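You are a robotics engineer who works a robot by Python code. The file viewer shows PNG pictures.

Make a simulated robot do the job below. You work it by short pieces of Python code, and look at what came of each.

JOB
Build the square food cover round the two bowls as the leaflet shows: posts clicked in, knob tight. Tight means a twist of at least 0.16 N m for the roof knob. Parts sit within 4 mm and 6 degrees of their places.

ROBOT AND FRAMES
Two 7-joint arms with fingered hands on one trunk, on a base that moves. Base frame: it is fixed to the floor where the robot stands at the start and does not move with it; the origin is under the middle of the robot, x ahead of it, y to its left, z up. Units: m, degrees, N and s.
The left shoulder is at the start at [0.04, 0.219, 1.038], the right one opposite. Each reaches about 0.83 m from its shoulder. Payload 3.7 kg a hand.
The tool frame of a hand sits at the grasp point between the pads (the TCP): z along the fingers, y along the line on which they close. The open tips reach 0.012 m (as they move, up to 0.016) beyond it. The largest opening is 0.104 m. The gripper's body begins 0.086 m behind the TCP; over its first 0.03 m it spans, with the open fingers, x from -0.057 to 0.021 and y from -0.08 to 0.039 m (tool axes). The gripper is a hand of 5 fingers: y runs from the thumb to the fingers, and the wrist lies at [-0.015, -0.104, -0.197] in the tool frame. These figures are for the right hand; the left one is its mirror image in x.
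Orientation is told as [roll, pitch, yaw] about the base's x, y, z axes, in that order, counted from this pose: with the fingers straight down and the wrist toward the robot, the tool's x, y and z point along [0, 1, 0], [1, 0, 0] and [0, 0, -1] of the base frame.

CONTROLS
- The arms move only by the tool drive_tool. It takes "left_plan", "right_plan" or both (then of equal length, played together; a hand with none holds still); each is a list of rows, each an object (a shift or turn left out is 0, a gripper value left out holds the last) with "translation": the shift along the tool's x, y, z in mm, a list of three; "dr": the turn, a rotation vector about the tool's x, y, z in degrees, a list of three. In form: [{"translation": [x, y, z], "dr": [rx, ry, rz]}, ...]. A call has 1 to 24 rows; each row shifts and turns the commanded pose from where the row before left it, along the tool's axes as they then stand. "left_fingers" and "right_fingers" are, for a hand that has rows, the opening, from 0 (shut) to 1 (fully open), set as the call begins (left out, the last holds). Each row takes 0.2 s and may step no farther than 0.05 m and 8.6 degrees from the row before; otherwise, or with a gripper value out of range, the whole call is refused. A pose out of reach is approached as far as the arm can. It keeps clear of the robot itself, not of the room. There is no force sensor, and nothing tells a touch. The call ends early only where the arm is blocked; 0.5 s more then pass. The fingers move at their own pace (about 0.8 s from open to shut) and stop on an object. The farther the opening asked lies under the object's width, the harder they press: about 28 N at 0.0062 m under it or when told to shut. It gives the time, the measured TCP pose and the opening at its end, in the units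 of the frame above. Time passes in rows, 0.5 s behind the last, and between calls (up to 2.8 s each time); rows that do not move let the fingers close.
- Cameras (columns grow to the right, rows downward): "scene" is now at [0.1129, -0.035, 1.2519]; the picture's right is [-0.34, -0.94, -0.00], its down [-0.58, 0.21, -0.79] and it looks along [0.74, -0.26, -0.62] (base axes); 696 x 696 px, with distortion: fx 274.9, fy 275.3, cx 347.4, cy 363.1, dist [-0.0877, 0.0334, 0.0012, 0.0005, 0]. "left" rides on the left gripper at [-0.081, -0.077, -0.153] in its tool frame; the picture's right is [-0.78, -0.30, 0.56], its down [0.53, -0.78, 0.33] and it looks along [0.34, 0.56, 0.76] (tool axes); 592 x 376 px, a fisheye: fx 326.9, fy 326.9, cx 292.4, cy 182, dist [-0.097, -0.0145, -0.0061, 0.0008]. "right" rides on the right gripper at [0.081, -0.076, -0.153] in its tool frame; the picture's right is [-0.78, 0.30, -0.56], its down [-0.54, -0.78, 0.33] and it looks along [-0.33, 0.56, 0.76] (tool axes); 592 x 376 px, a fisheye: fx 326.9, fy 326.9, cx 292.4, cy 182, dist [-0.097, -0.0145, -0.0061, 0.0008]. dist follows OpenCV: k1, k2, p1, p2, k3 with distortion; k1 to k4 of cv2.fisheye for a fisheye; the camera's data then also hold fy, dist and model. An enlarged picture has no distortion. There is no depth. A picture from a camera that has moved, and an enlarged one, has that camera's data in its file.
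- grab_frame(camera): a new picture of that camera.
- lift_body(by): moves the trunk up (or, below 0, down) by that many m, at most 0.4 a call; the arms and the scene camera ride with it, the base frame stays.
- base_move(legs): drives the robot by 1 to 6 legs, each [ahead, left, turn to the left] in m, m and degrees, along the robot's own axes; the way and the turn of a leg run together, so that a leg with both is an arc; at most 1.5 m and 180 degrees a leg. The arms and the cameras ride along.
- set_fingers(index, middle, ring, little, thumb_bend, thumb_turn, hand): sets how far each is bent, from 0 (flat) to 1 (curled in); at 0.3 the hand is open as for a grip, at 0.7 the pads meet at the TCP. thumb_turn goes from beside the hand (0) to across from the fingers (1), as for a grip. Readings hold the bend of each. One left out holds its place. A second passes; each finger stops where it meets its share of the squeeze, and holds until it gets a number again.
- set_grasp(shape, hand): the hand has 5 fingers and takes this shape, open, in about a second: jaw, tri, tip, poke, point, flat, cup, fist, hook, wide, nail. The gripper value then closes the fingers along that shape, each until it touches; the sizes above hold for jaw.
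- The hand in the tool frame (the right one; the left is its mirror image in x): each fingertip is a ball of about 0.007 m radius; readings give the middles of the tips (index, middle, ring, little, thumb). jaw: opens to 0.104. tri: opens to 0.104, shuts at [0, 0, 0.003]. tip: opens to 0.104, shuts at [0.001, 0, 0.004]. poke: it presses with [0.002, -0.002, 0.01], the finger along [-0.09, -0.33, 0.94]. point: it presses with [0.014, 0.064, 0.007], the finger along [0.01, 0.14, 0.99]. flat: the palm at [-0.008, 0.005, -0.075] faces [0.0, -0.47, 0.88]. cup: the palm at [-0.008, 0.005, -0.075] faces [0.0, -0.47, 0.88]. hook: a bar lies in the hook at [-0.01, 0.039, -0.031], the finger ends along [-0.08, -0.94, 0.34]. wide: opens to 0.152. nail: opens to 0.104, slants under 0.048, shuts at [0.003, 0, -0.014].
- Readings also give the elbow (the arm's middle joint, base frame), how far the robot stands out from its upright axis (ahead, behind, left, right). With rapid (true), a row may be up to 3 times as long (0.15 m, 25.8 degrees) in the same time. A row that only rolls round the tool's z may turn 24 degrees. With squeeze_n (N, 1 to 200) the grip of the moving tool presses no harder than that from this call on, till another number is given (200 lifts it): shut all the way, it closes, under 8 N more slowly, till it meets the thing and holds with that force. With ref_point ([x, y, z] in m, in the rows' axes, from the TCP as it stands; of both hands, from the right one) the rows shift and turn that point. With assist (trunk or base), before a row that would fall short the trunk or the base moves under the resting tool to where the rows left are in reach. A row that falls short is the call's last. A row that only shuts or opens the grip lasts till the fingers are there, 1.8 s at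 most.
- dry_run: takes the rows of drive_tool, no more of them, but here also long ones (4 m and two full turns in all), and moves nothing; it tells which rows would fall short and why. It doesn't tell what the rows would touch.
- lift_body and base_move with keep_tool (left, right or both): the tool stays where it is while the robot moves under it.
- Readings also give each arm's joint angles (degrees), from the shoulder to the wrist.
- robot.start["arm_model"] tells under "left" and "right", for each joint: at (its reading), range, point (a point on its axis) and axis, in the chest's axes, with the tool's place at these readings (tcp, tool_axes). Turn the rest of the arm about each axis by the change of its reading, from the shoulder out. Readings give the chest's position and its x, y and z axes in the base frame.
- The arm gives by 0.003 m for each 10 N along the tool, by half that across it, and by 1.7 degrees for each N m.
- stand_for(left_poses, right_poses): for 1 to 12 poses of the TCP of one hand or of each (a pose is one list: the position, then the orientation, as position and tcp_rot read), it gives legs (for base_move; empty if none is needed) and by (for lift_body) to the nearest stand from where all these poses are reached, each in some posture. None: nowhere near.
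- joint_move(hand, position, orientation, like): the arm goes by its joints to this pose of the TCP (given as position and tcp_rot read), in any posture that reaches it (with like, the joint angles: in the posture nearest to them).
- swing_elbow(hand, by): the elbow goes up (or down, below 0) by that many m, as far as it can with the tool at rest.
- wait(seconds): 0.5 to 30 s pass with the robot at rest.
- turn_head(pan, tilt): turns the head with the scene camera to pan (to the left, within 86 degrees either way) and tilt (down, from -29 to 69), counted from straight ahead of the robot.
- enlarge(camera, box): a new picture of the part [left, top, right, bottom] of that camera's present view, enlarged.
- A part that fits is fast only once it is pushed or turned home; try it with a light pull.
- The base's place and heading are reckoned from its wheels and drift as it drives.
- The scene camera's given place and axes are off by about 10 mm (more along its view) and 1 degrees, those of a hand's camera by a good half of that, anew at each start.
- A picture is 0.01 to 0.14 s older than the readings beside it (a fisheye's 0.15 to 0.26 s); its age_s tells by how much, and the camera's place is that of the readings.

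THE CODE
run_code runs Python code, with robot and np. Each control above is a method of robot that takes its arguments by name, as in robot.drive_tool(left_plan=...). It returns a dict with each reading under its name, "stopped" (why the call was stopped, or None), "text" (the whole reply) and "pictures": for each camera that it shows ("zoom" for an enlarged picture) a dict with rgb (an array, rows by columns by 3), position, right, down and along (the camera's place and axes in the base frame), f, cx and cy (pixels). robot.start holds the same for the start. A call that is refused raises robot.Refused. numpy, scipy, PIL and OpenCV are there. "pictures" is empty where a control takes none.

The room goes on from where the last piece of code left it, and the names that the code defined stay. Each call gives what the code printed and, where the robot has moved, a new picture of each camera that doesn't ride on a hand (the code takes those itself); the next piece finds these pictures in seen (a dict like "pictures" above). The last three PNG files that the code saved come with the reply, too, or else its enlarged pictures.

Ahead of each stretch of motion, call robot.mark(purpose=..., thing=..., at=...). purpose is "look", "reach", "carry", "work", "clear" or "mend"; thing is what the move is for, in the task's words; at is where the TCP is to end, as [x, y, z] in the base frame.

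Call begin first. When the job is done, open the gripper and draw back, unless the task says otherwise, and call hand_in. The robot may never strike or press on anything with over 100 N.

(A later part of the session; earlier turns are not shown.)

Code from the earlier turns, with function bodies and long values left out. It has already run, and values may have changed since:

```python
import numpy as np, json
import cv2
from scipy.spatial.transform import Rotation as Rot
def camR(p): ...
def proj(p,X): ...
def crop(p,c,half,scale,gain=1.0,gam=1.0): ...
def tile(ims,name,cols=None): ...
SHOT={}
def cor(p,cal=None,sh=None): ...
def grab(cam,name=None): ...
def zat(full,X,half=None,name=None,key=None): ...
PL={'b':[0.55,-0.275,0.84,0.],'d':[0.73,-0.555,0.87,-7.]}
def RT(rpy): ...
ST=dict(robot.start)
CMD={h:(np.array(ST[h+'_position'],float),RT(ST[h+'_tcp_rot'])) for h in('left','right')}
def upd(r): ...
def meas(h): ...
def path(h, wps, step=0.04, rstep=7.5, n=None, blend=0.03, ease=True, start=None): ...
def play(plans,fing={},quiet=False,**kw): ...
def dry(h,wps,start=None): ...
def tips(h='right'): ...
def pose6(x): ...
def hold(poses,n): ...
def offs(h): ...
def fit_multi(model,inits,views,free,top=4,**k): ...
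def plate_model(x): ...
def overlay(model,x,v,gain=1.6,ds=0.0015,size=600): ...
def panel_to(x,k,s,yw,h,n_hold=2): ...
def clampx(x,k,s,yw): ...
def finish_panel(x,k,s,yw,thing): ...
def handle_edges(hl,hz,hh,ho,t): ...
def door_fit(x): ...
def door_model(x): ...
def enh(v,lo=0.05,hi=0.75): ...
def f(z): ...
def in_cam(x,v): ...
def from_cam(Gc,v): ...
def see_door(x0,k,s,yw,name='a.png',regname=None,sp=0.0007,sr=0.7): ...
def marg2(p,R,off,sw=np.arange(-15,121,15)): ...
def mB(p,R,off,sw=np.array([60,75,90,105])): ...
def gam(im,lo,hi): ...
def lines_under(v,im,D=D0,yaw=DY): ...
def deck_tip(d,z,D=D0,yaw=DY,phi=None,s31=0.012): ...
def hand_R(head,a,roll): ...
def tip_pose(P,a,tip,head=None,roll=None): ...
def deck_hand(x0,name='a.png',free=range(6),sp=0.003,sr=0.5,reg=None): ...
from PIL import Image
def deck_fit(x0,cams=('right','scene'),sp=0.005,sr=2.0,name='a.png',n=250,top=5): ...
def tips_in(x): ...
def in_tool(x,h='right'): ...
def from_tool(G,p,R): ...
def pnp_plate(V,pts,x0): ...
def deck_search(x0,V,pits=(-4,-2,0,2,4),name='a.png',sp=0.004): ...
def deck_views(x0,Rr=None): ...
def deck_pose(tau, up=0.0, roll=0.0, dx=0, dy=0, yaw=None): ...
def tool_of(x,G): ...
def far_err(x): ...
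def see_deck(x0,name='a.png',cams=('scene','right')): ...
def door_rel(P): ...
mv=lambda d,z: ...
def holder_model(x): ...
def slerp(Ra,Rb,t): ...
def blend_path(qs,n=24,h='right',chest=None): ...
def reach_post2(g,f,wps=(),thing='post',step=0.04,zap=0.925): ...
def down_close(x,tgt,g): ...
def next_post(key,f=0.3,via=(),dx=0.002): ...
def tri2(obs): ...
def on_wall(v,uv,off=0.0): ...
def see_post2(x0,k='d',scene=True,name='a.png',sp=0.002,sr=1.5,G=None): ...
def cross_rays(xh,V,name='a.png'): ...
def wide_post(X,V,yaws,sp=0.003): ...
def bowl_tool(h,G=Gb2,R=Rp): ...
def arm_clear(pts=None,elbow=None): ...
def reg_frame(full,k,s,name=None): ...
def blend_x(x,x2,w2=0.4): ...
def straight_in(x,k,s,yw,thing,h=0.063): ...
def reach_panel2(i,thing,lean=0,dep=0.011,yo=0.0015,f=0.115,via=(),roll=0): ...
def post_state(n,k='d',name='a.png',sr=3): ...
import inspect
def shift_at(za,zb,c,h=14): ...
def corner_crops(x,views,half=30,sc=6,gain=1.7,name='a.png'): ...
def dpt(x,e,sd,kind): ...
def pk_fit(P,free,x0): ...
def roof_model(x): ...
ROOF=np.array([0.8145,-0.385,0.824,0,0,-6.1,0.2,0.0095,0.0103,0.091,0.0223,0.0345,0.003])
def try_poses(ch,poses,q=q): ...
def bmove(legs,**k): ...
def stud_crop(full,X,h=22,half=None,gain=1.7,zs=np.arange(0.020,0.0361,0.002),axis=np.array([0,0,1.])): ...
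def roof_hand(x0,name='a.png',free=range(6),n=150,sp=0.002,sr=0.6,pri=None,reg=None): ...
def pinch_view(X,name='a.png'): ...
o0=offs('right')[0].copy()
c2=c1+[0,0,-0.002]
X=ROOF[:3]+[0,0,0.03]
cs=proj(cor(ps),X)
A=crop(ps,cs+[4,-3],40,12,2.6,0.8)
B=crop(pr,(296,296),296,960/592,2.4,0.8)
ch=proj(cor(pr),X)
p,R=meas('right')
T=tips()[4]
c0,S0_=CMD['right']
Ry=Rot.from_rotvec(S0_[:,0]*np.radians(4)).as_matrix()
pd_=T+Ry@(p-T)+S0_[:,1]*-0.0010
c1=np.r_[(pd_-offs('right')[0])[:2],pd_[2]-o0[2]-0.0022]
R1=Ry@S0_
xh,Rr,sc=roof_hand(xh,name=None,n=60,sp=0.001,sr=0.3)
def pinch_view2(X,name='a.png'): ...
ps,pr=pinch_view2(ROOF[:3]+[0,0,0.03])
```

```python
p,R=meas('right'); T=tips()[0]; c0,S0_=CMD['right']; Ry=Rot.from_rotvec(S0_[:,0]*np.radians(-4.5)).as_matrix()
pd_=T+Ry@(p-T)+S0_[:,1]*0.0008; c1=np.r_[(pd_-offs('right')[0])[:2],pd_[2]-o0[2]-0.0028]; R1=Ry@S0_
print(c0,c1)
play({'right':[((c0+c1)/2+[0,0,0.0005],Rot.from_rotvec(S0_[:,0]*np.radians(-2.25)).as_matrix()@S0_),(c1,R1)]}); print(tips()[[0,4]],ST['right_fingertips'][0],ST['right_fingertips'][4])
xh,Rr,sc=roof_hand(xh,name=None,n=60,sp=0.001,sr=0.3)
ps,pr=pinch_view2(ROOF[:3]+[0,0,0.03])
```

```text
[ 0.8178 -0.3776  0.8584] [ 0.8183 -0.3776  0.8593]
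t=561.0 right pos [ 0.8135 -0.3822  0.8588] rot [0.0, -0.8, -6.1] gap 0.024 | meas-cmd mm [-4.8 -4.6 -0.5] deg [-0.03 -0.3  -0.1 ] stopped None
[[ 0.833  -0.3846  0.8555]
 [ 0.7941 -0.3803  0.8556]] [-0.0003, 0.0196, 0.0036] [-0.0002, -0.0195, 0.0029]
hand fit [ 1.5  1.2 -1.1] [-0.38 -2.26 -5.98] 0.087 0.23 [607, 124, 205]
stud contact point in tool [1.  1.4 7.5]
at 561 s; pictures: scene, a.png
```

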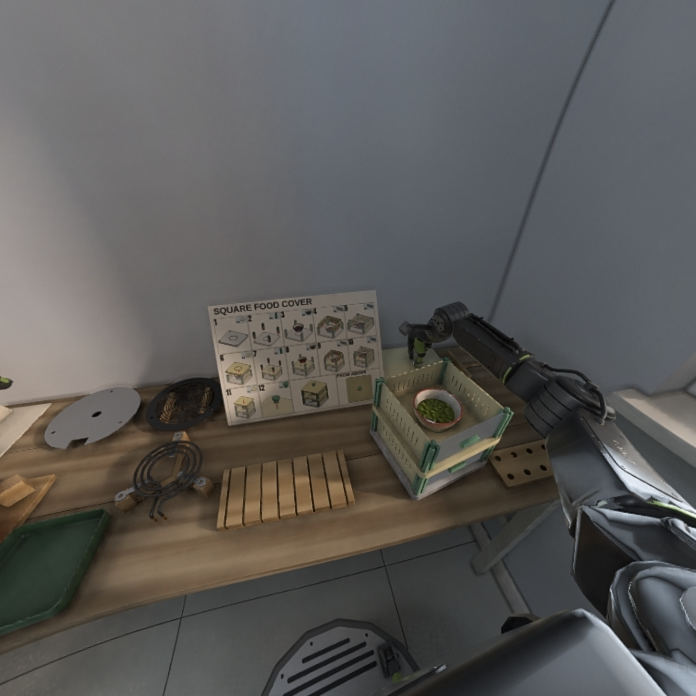

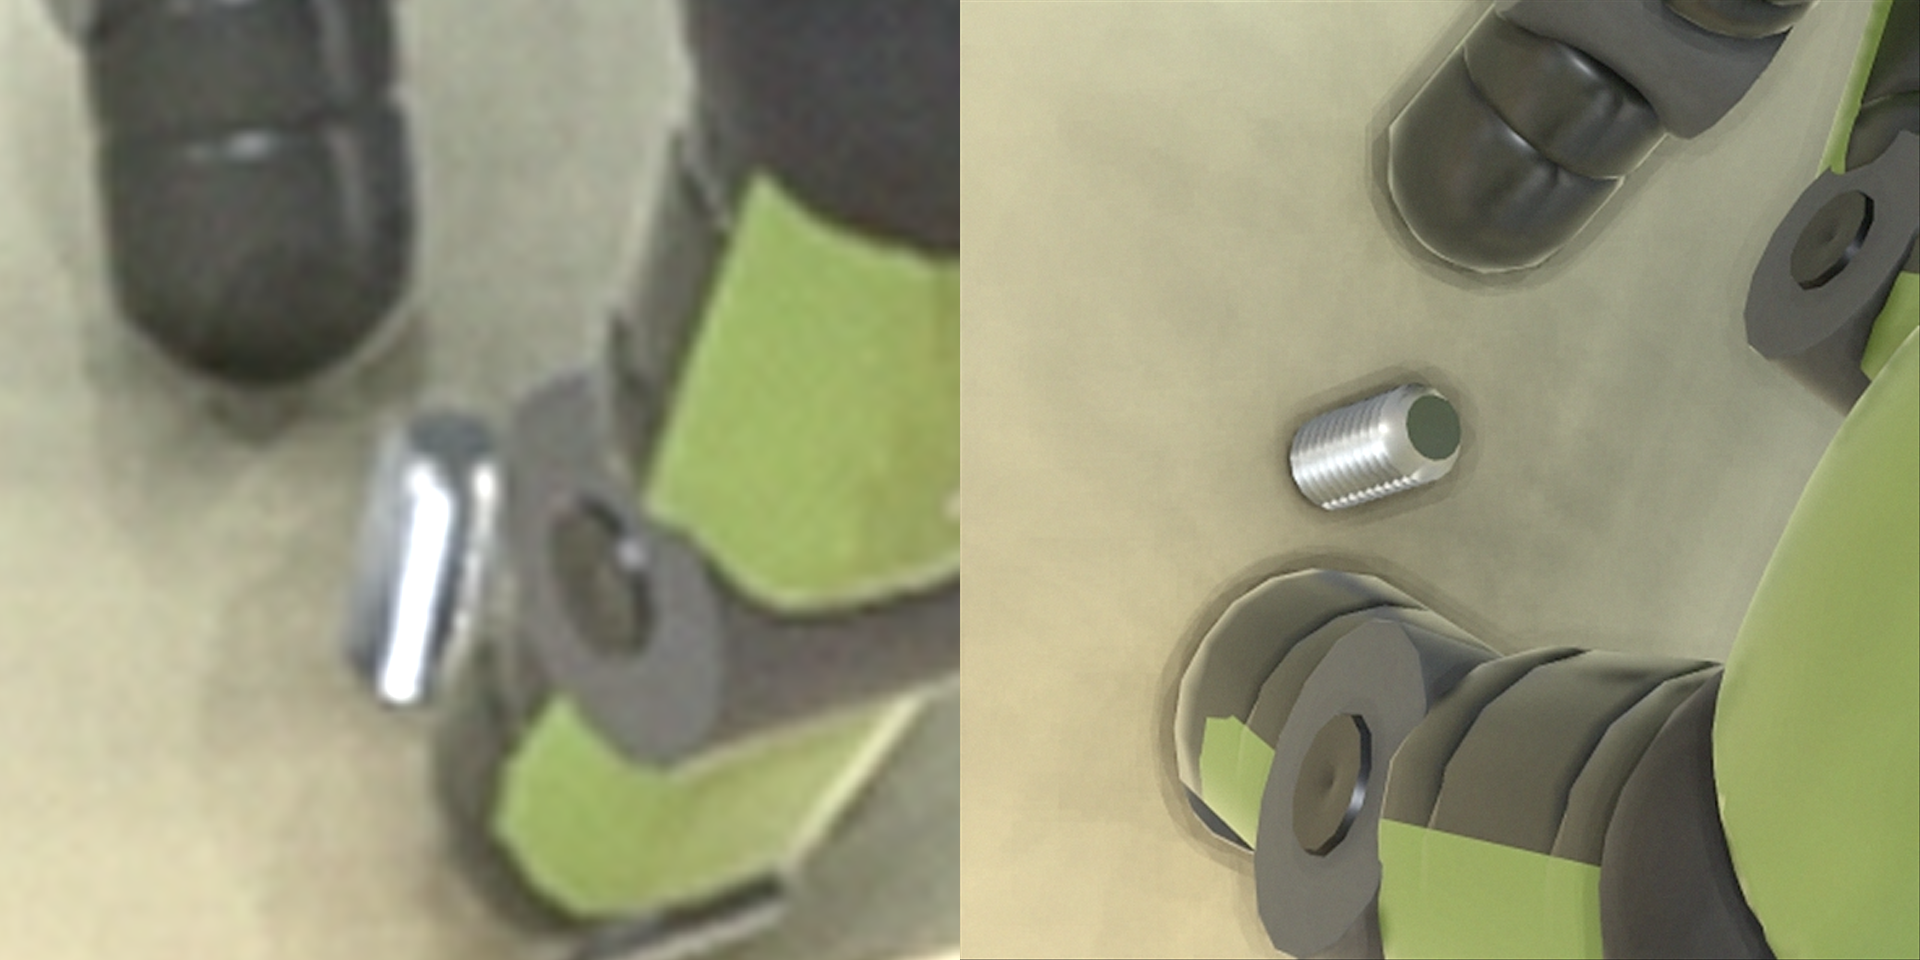

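```python
play({'right':[CMD['right']]},{'right':0.0},squeeze_n=28); print(ST['right_fingertips'][0],ST['right_fingertips'][4],ST['right_bend'])
xh,Rr,sc=roof_hand(np.r_[xh[:3],0,0,xh[5:]],name=None,n=60,sp=0.001,sr=0.3)
ps,pr=pinch_view2(ROOF[:3]+[0,0,0.03])
```

```text
t=561.7 right pos [ 0.8137 -0.3824  0.859 ] rot [0.0, -0.8, -6.1] gap 0.0126 | meas-cmd mm [-4.6 -4.8 -0.3] deg [-0.03 -0.3  -0.1 ] stopped None
[0.0013, 0.0109, 0.004] [0.0, -0.0139, 0.0022] [0.66, 0.93, 0.95, 0.96, 0.63, 1.0]
hand fit [-1.1  0.   0.2] [-0.31 -0.38 -6.  ] 0.094 0.231 [612, 126, 206]
stud contact point in tool [1.  1.  7.4]
at 562 s; pictures: scene, a.png
```

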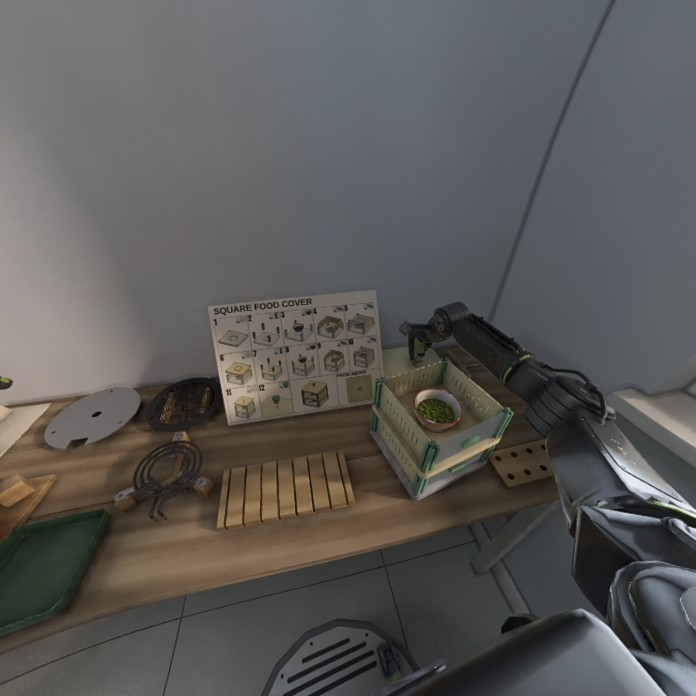

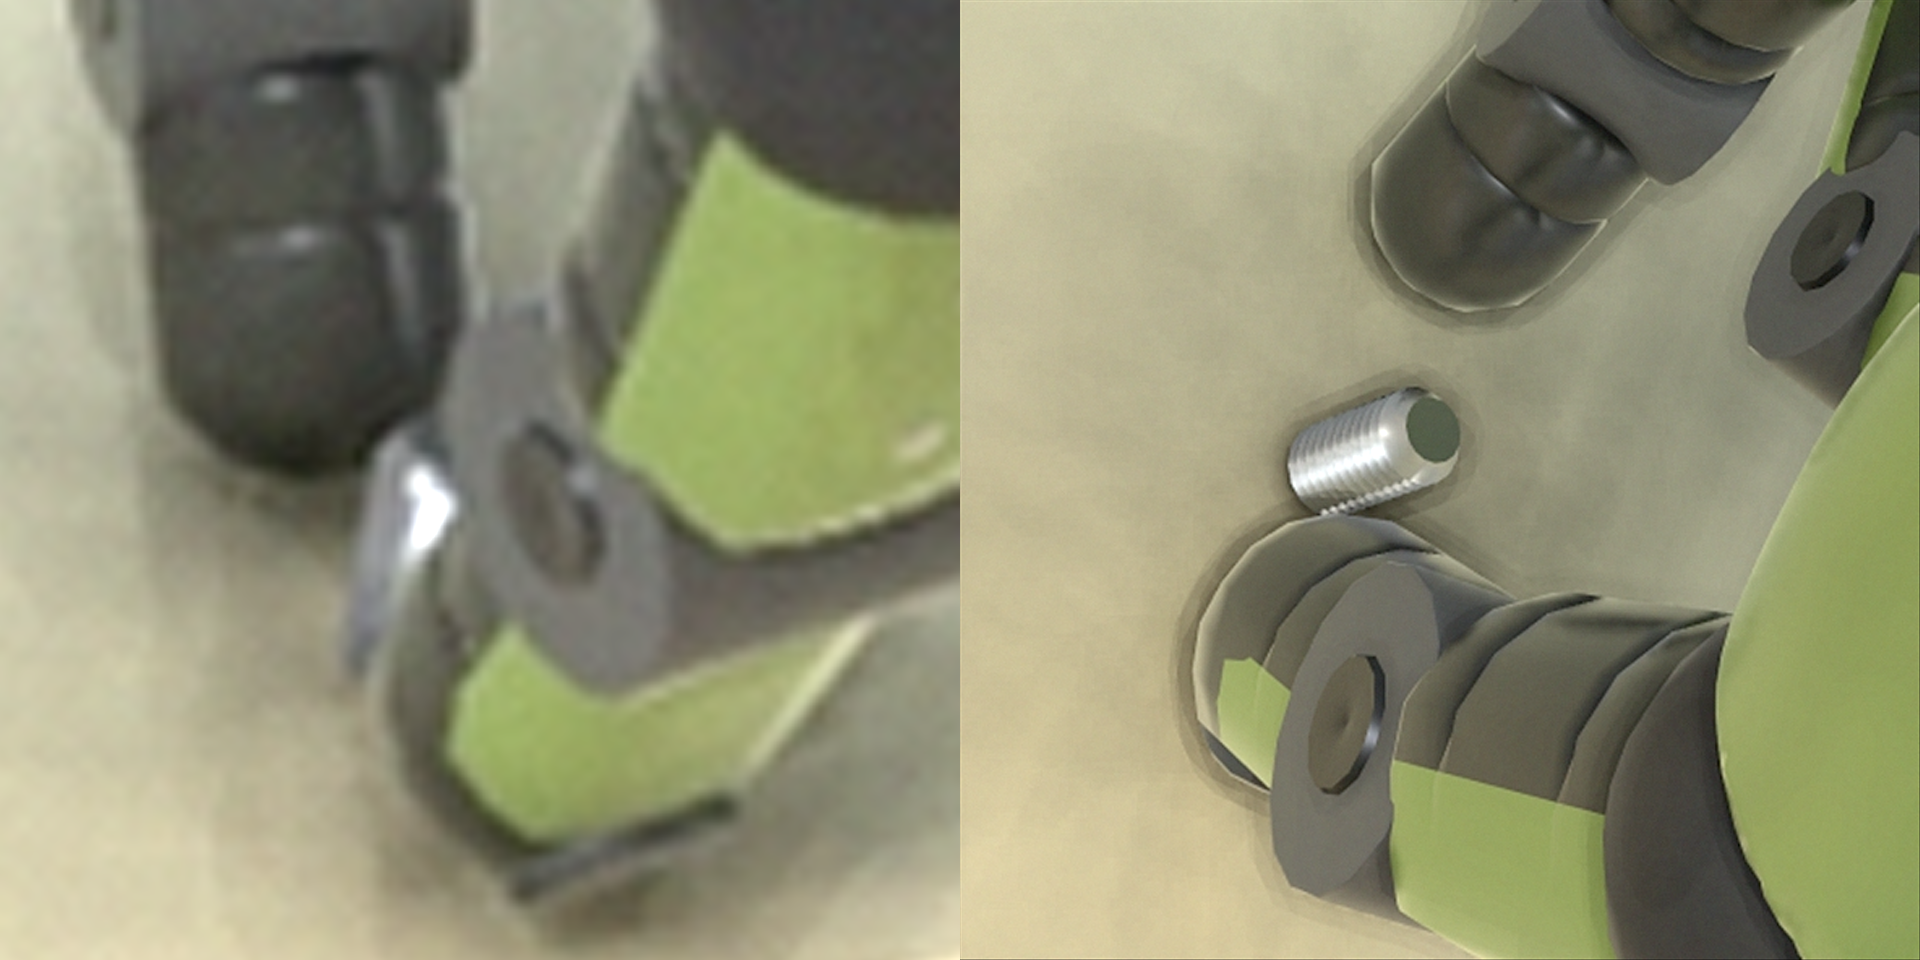

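```python
play({'right':[CMD['right']]}); print(ST['right_fingertips'][0],ST['right_fingertips'][4],ST['right_bend'])
xh,Rr,sc=roof_hand(np.r_[xh[:3],0,0,xh[5:]],name=None,n=60,sp=0.001,sr=0.3)
ps,pr=pinch_view2(ROOF[:3]+[0,0,0.03])
```

```text
t=562.4 right pos [ 0.8122 -0.3828  0.8596] rot [0.1, -0.4, -6.0] gap 0.0046 | meas-cmd mm [-6.1 -5.2  0.3] deg [0.11 0.09 0.  ] stopped None
[0.0014, 0.0089, 0.0037] [-0.0005, -0.0093, 0.0035] [0.68, 0.93, 0.95, 0.96, 0.69, 1.0]
hand fit [-0.1 -0.5  0.9] [-0.26 -0.34 -6.03] 0.095 0.233 [613, 124, 207]
stud contact point in tool [1.  2.5 7.1]
at 562 s; pictures: scene, a.png
```

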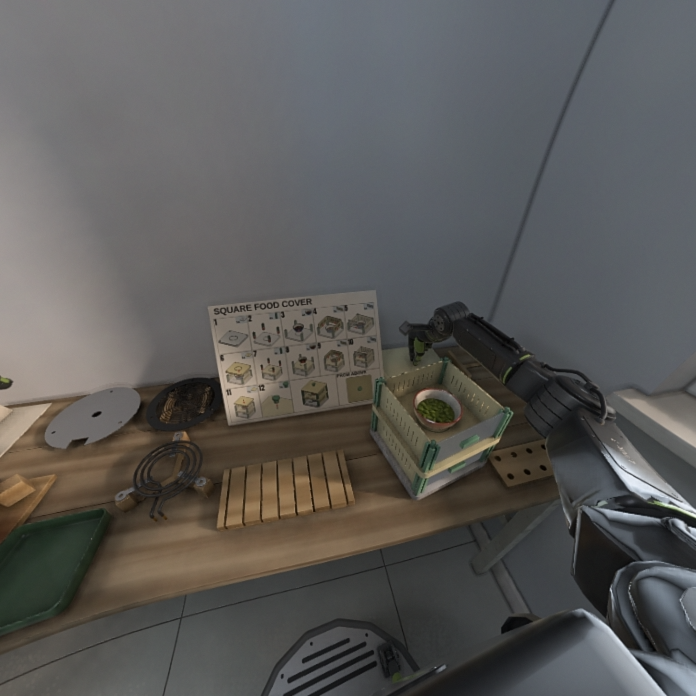

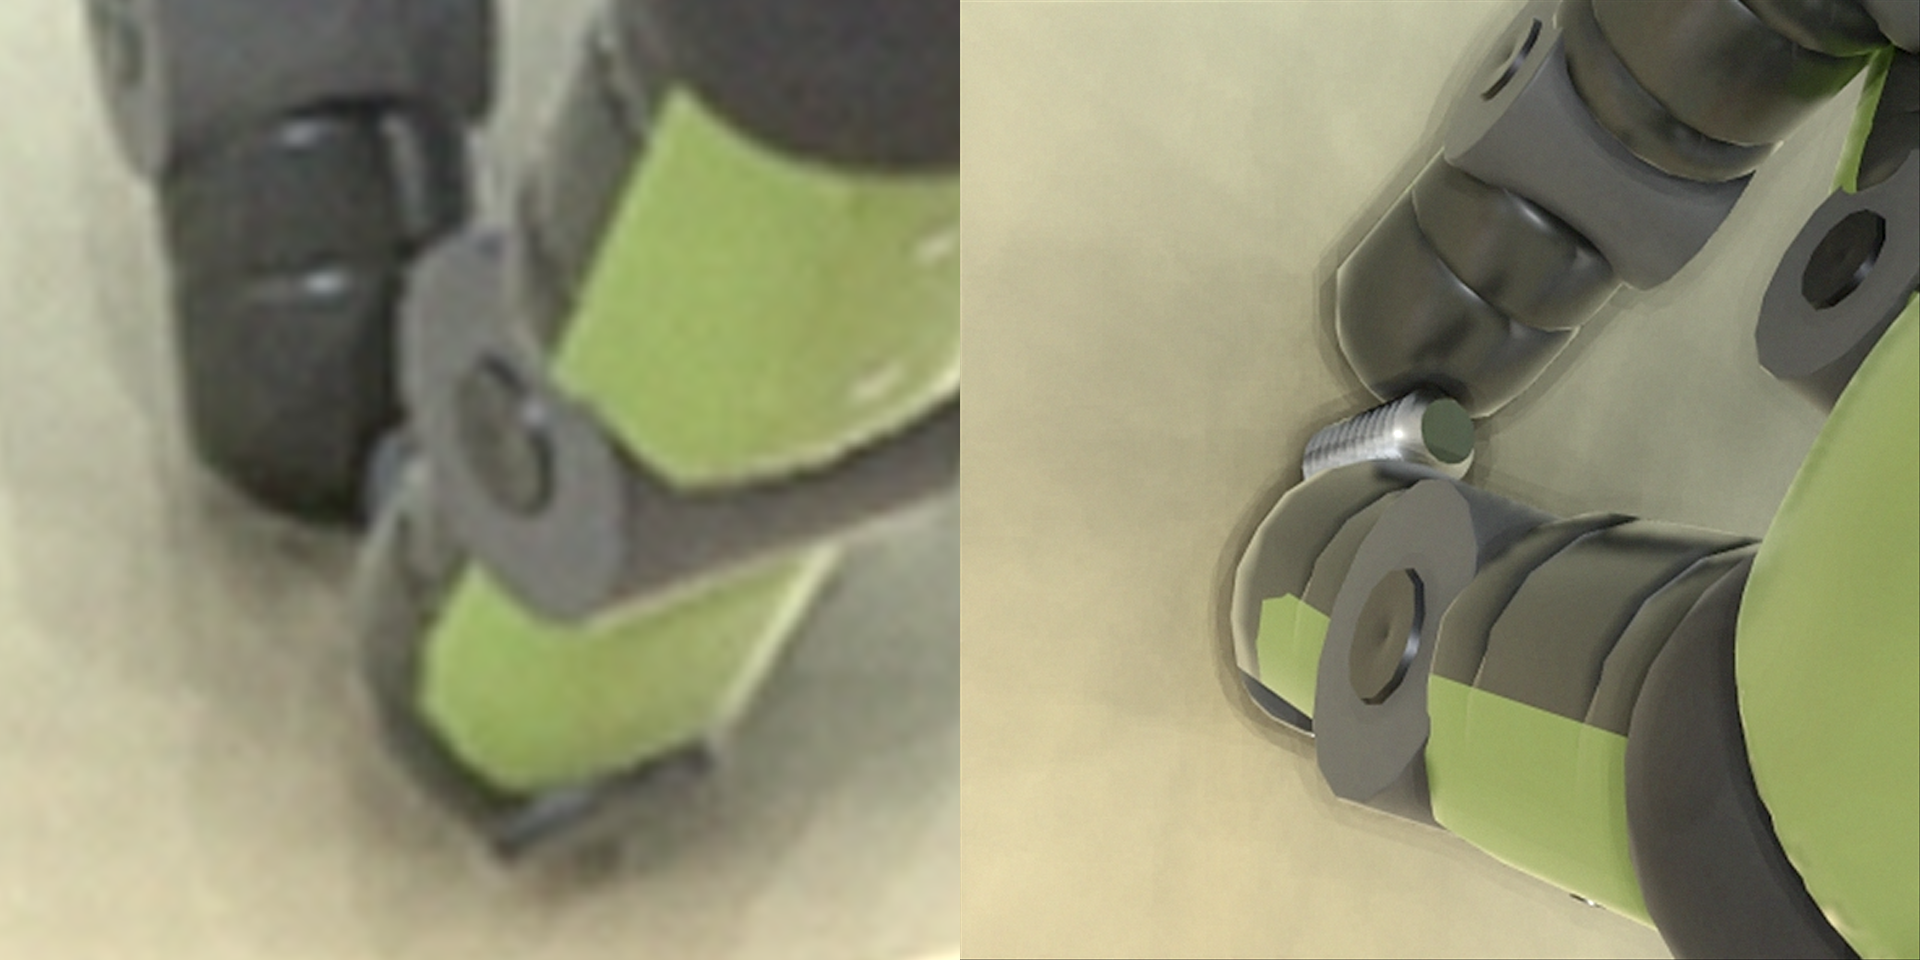

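```python
def roof_in_cam(x,Rr):
    v=zat(Rr,x[:3]+[0,0,0.02],185) if False else Rr
    q=cor(Rr); Rc=camR(q); Ro,t=pose6(x); s=t+Ro@[0,0,0.032]
    return Rc.T@(s-q['position']),Rc.T@Ro
def slip(Ga,Gb):
    print('stud moved in hand (roof axes) mm',(Ga[1].T@(Gb[0]-Ga[0])*1e3).round(2),'turn deg',np.degrees(Rot.from_matrix(Ga[1].T@Gb[1]).as_rotvec()).round(2))
xh,Rr,sc=roof_hand(xh,name=None,n=30,sp=0.0005,sr=0.2); G0=roof_in_cam(xh,Rr); print(ST['right_fingertips'][0],ST['right_fingertips'][4])
Croof=np.array(PL['d'][:3])+[0,0,0.0701]
robot.mark(purpose='carry',thing='roof',at=[float(v) for v in Croof+[0,0,0.0355]])
c0,S0_=CMD['right']
play({'right':hold([(c0+[0.0005,0,z],S0_) for z in (0.002,0.005,0.008,0.010)],2)}); print(ST['right_fingertips'][0],ST['right_fingertips'][4])
xh,Rr,sc=roof_hand(xh+np.r_[0,0,0.005,np.zeros(10)],n=300,sp=0.002,sr=1.5); G1=roof_in_cam(xh,Rr); slip(G0,G1); print(xh[:6])
ps,pr=pinch_view2(xh[:3]+[0,0,0.03],'b.png')
```

```text
hand fit [ 0. -0.  0.] [-0.29 -0.36 -6.03] 0.094 0.232 [613, 128, 207]
stud contact point in tool [1.  2.5 7.1]
[0.0014, 0.0089, 0.0037] [-0.0005, -0.0093, 0.0035]
t=564.1 right pos [ 0.8137 -0.3821  0.8684] rot [0.1, -0.4, -6.0] gap 0.0 | meas-cmd mm [-5.1 -4.5 -0.9] deg [0.11 0.09 0.  ] stopped None
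[0.0028, -0.0061, 0.0014] [-0.0076, 0.0023, -0.0008]
hand fit [ 0.4  5.8 10.4] [-3.77  2.31 -6.94] 0.267 0.082 [286, 95, 84]
stud contact point in tool [7.7 2.3 0.6]
stud moved in hand (roof axes) mm [2.3  8.13 6.4 ] turn deg [-3.54  2.66 -0.78]
[ 0.8154 -0.3764  0.8389 -3.7668  2.313  -6.9439]
at 569 s; pictures: scene, a.png, b.png
```

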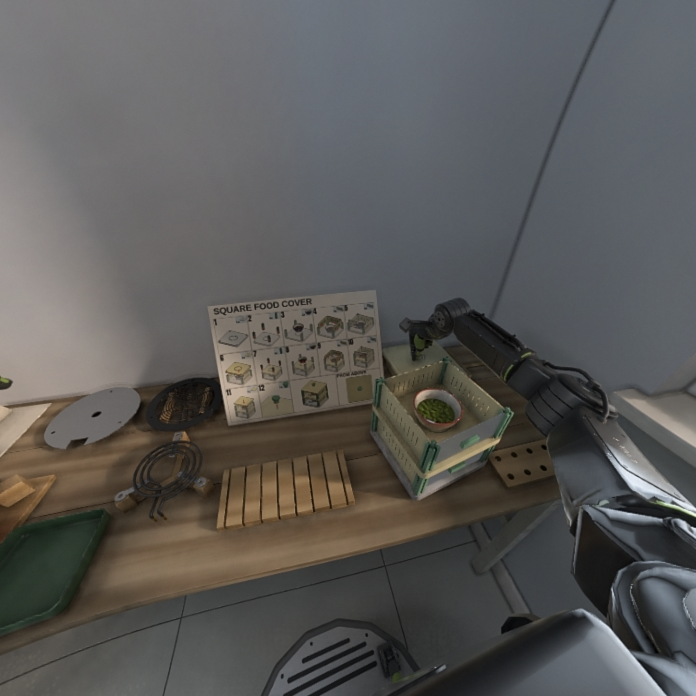

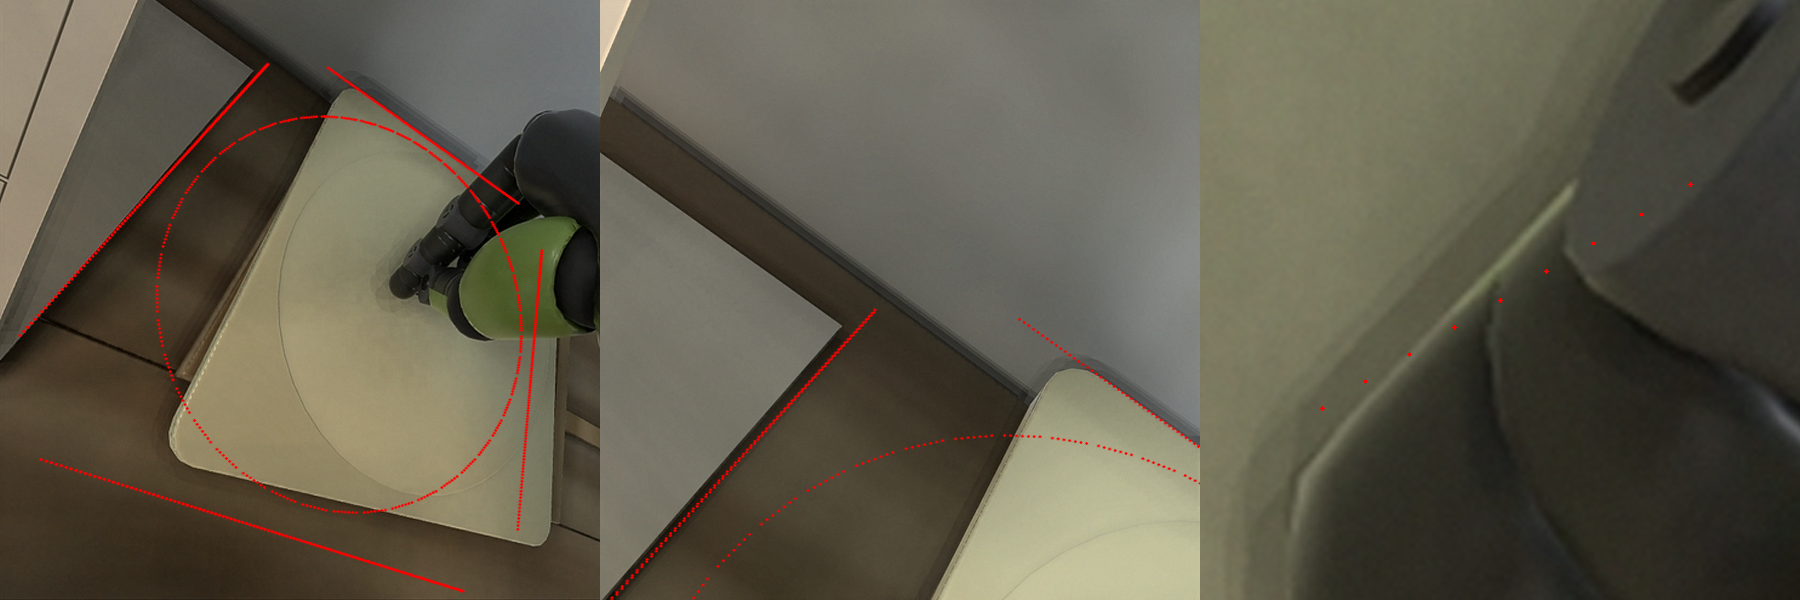

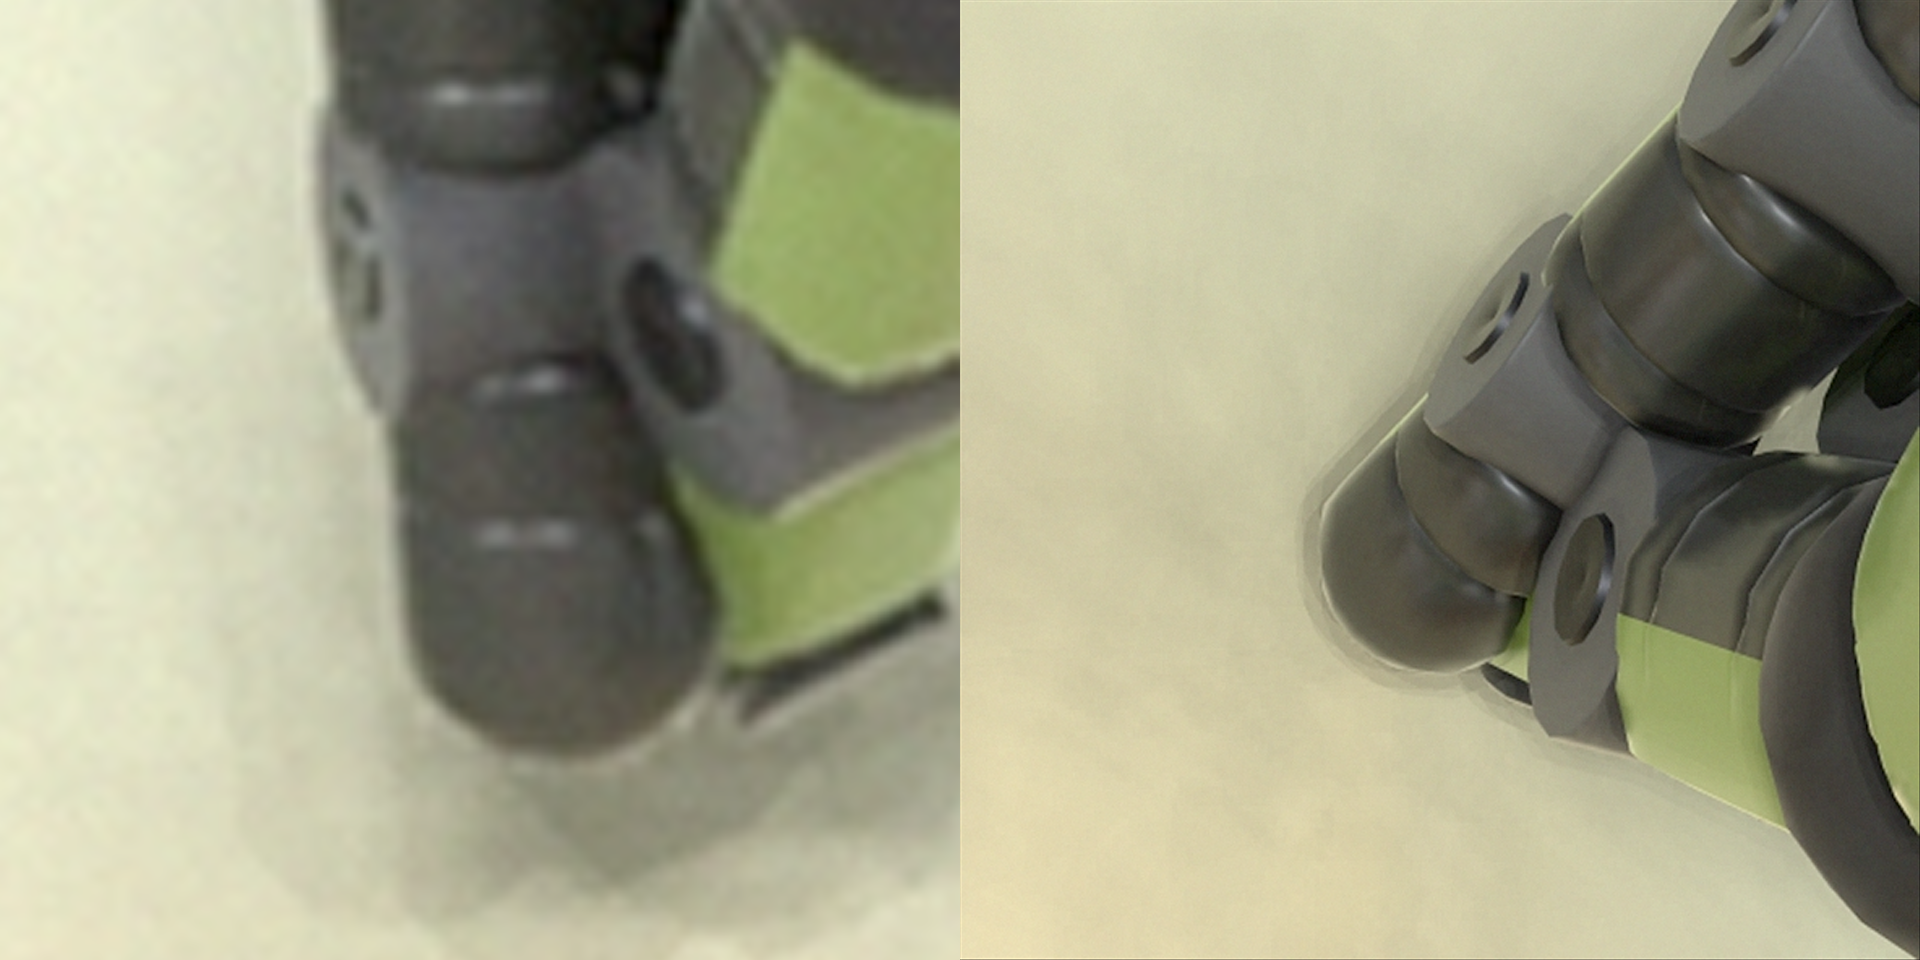

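```python
S=grab('scene'); Rr=grab('right'); SHOT.pop(S['shot'],None); SHOT.pop(Rr['shot'],None)
vs=zat(S,[0.81,-0.44,0.84]); vr=zat(Rr,[0.81,-0.42,0.84],150)
x0=np.r_[0.815,-0.383,0.824,0,0,-6,ROOF[6:]]
inits=[x0+np.r_[dx,dy,0,0,0,a,np.zeros(7)] for dx in np.arange(-.012,.0121,.002) for dy in np.arange(-.06,-.02,.002) for a in np.arange(-8,8.1,1.5)]
xh,info=fit_multi(roof_model,inits,[vr],range(6),wins=(4,3,2,1,0.6,0.4),thr=0.6,top=6); print(xh[:6],info['med'],info['score'])
tile([cv2.resize(np.clip(vs['rgb']*2.0,0,255).astype(np.uint8),(900,900),interpolation=cv2.INTER_CUBIC),overlay(roof_model,xh,vr,1.9,size=900)],'a.png')
Image.fromarray(cv2.resize(np.clip(Rr['rgb']*2.0,0,255).astype(np.uint8),None,fx=2.5,fy=2.5,interpolation=cv2.INTER_CUBIC)).save('b.png')
```

```text
[ 0.8251 -0.4214  0.8247  0.0583  0.2909 -2.358 ] 0.078 0.38
at 571 s; pictures: a.png, b.png
```

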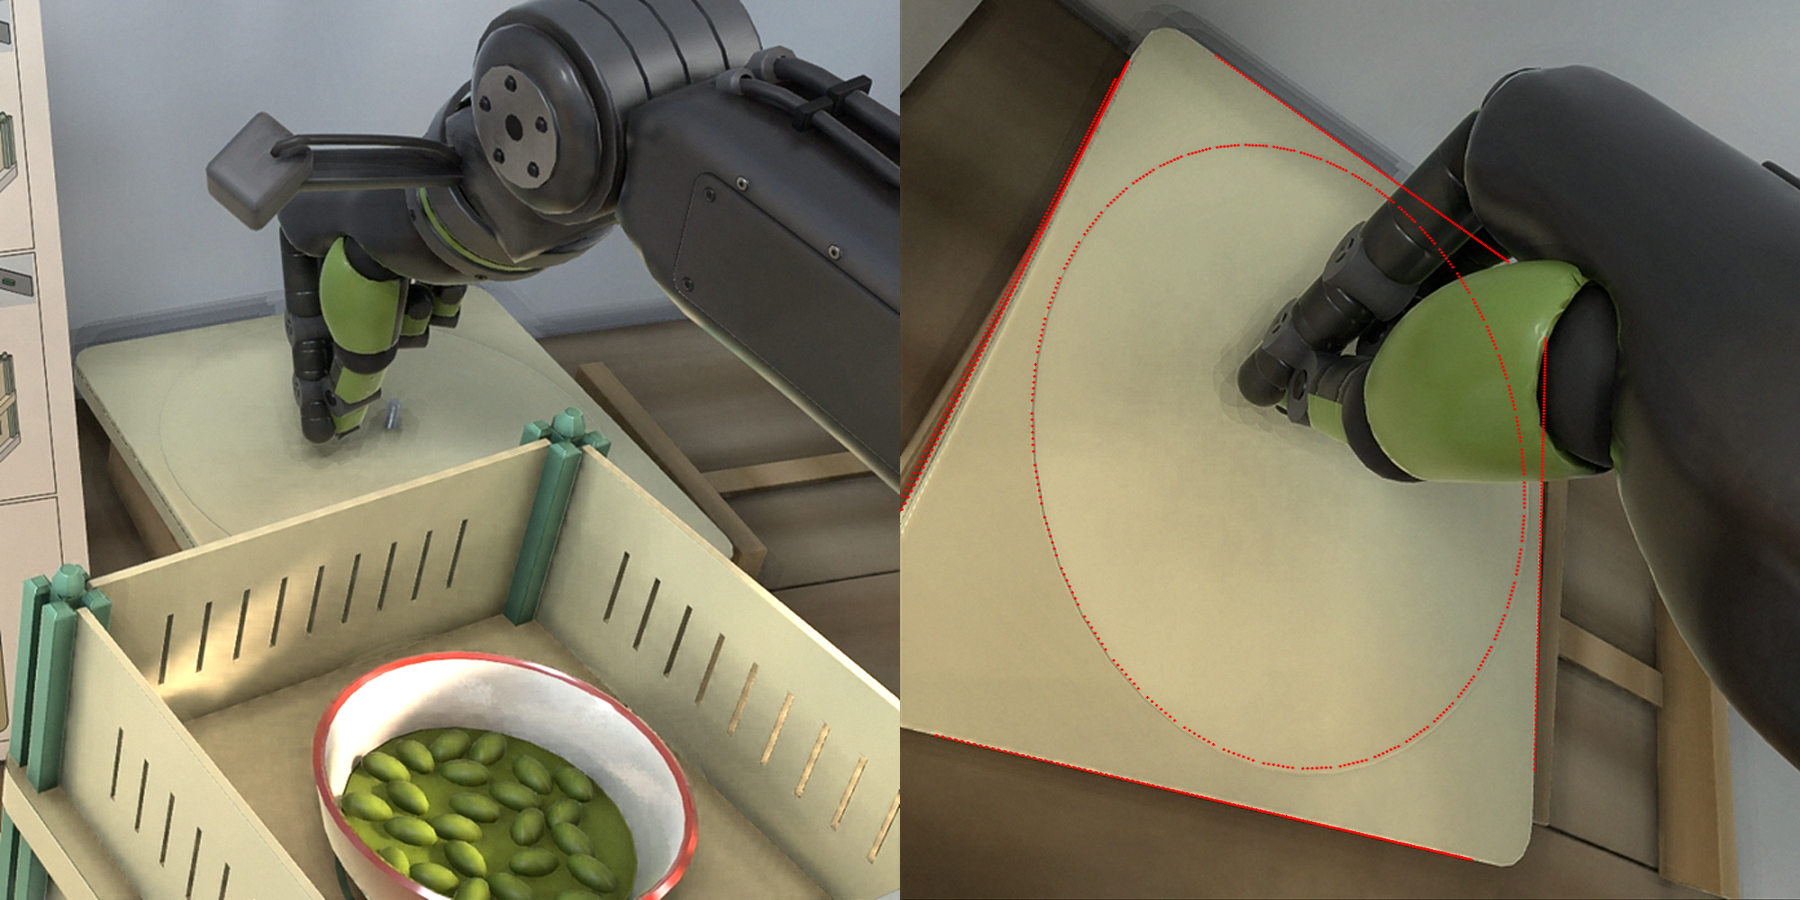

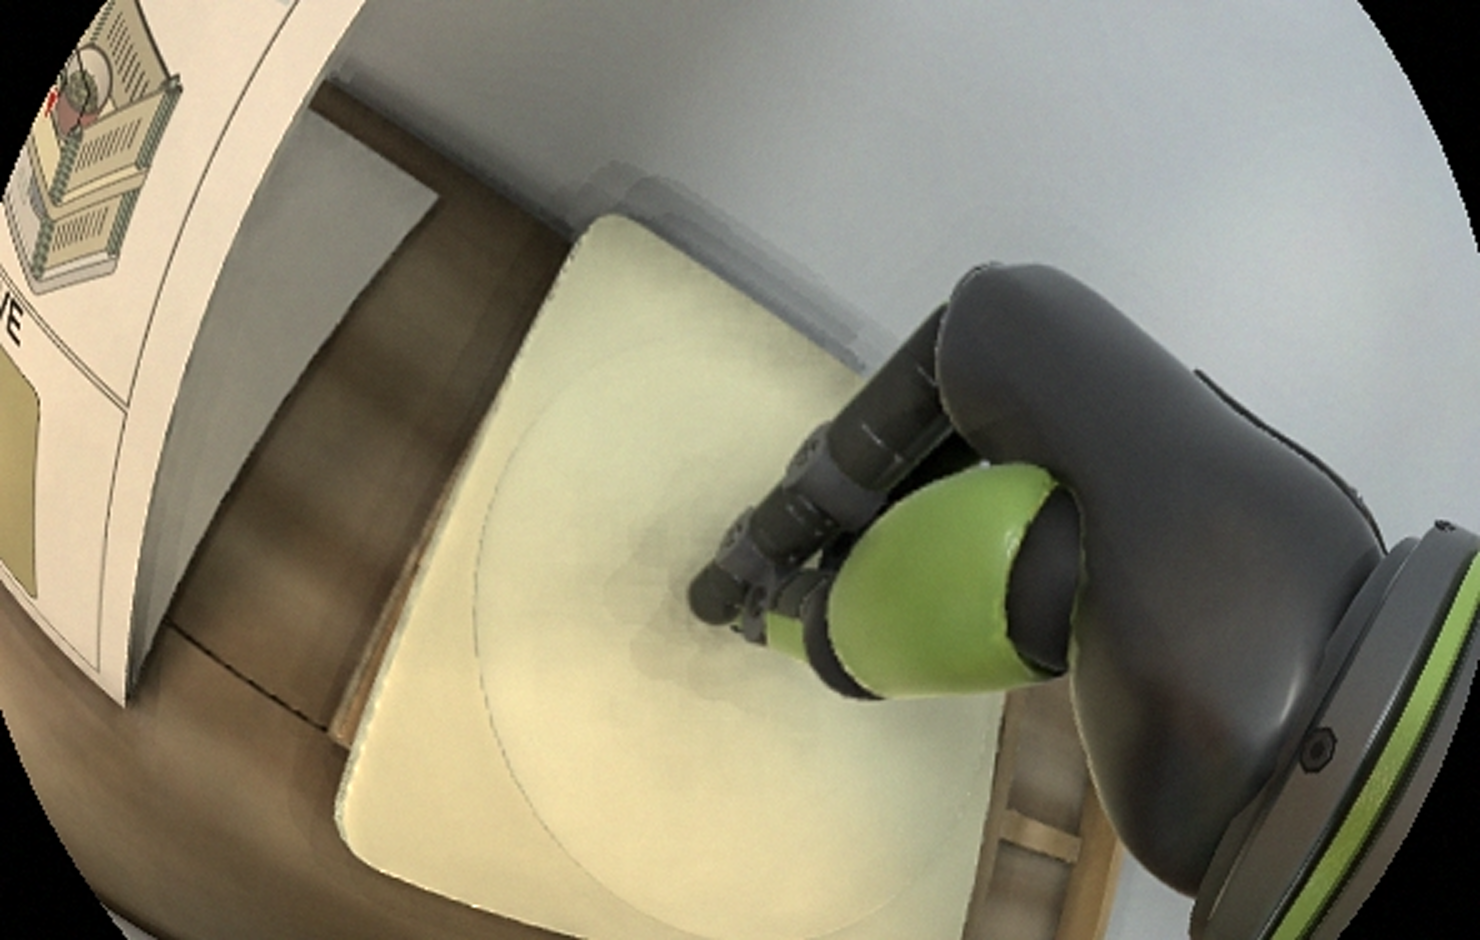

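```python
import linecache
ks=[k for k in linecache.cache.keys() if not k.endswith('.py') or 'site-packages' not in k and 'lib/python' not in k]
print(len(ks),ks[:5],ks[-5:]); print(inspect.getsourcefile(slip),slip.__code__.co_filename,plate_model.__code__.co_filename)
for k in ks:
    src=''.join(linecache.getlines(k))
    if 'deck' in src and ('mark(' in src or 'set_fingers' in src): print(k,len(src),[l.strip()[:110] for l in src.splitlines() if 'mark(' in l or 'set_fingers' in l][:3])
```

```text
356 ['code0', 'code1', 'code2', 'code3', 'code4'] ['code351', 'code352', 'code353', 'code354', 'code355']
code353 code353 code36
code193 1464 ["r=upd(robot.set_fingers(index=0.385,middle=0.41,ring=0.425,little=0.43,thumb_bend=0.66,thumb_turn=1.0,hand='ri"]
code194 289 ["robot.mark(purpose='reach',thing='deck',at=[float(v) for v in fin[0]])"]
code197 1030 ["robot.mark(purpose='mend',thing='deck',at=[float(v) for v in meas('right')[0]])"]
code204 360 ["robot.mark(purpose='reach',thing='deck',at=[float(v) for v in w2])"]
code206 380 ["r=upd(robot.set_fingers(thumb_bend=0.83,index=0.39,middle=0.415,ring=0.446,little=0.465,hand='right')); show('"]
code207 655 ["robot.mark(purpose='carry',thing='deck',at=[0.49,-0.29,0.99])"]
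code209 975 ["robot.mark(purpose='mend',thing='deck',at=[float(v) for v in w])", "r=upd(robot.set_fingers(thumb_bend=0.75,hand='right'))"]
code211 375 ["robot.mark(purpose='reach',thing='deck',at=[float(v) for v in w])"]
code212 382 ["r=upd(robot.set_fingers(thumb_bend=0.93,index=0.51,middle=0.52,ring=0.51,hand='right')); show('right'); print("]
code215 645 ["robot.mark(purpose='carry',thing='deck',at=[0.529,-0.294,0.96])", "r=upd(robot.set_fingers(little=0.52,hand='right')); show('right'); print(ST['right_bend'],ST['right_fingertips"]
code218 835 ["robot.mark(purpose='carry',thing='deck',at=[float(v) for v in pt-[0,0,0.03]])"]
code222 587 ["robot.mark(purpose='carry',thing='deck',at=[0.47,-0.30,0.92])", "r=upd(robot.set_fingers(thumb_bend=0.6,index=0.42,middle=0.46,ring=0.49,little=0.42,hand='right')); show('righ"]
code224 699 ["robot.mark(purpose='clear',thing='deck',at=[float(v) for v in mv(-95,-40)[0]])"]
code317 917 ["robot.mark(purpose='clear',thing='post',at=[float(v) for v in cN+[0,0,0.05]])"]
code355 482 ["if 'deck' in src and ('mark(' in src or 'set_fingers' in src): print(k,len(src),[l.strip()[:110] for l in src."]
at 571 s; pictures: none, as the robot has not moved
```

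```python
ROOF=np.r_[xh[0]-0.0003,xh[1]-0.0022,0.824,0,0,xh[5],ROOF[6:]]; Pg=ROOF[:3]+[0,0,0.0223]; print(ROOF[:6])
robot.mark(purpose='mend',thing='roof',at=[float(v) for v in Pg])
c0,S0_=CMD['right']; Rg=RT([0,0,-6]); hv=Pg+[0.004,0.004,0.028]
r=dry('right',[(c0+[0,0,0.015],Rg),(hv,Rg),(hv-[0,0,0.036],Rg)])
if 'every row is in reach' in r['text']:
    play({'right':path('right',[(c0+[0.002,-0.01,0.016],Rg)],step=0.012)},{'right':0.25},squeeze_n=5)
    upd(robot.set_grasp(shape='nail',hand='right')); print(ST['right_fingertips'],ST['right_finger_gap'])
    play({'right':hold(path('right',[(np.r_[hv[:2],hv[2]+0.006],Rg),(hv,Rg)],step=0.008,blend=0.005),3)},{'right':0.14},squeeze_n=5); print(ST['right_fingertips'],ST['right_bend'],ST['right_elbow'],arm_clear())
    ps,pr=pinch_view2(Pg+[0,0,0.022])
```

```text
[ 0.8248 -0.4236  0.824   0.      0.     -2.358 ]
every row is in reach
right fingertips at the last pose, as now bent (base frame): [[0.821, -0.421, 0.835], [0.819, -0.433, 0.885], [0.814, -0.448, 0.893], [0.811, -0.46, 0.899], [0.824, -0.431, 0.836]]
t=572.7 right pos [ 0.8151 -0.3917  0.8838] rot [0.1, 0.2, -5.9] gap 0.0256 | meas-cmd mm [-5.7 -4.1 -1.5] deg [0.12 0.19 0.1 ] stopped None
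[[0.0, 0.056, 0.0027], [-0.0087, -0.0027, -0.0473], [-0.0251, -0.0068, -0.0557], [-0.0371, -0.0084, -0.0622], [-0.0005, -0.06, 0.0017]] 0.0962
t=575.9 right pos [ 0.8225 -0.4248  0.8729] rot [0.1, 0.2, -5.9] gap 0.016 | meas-cmd mm [-6.3 -5.2 -1.4] deg [0.12 0.19 0.1 ] stopped None
[[0.0037, 0.0135, -0.0153], [-0.0091, -0.0039, -0.0483], [-0.0251, -0.0068, -0.0557], [-0.0366, -0.0075, -0.0621], [0.0031, -0.0162, -0.0166]] [0.74, 0.94, 0.96, 0.97, 0.5, 1.0] [0.4235, -0.3805, 1.0662] {'NL': 0.196, 'NR': 0.088, 'FL': 0.239, 'FR': 0.105}
at 576 s; pictures: scene, a.png
```

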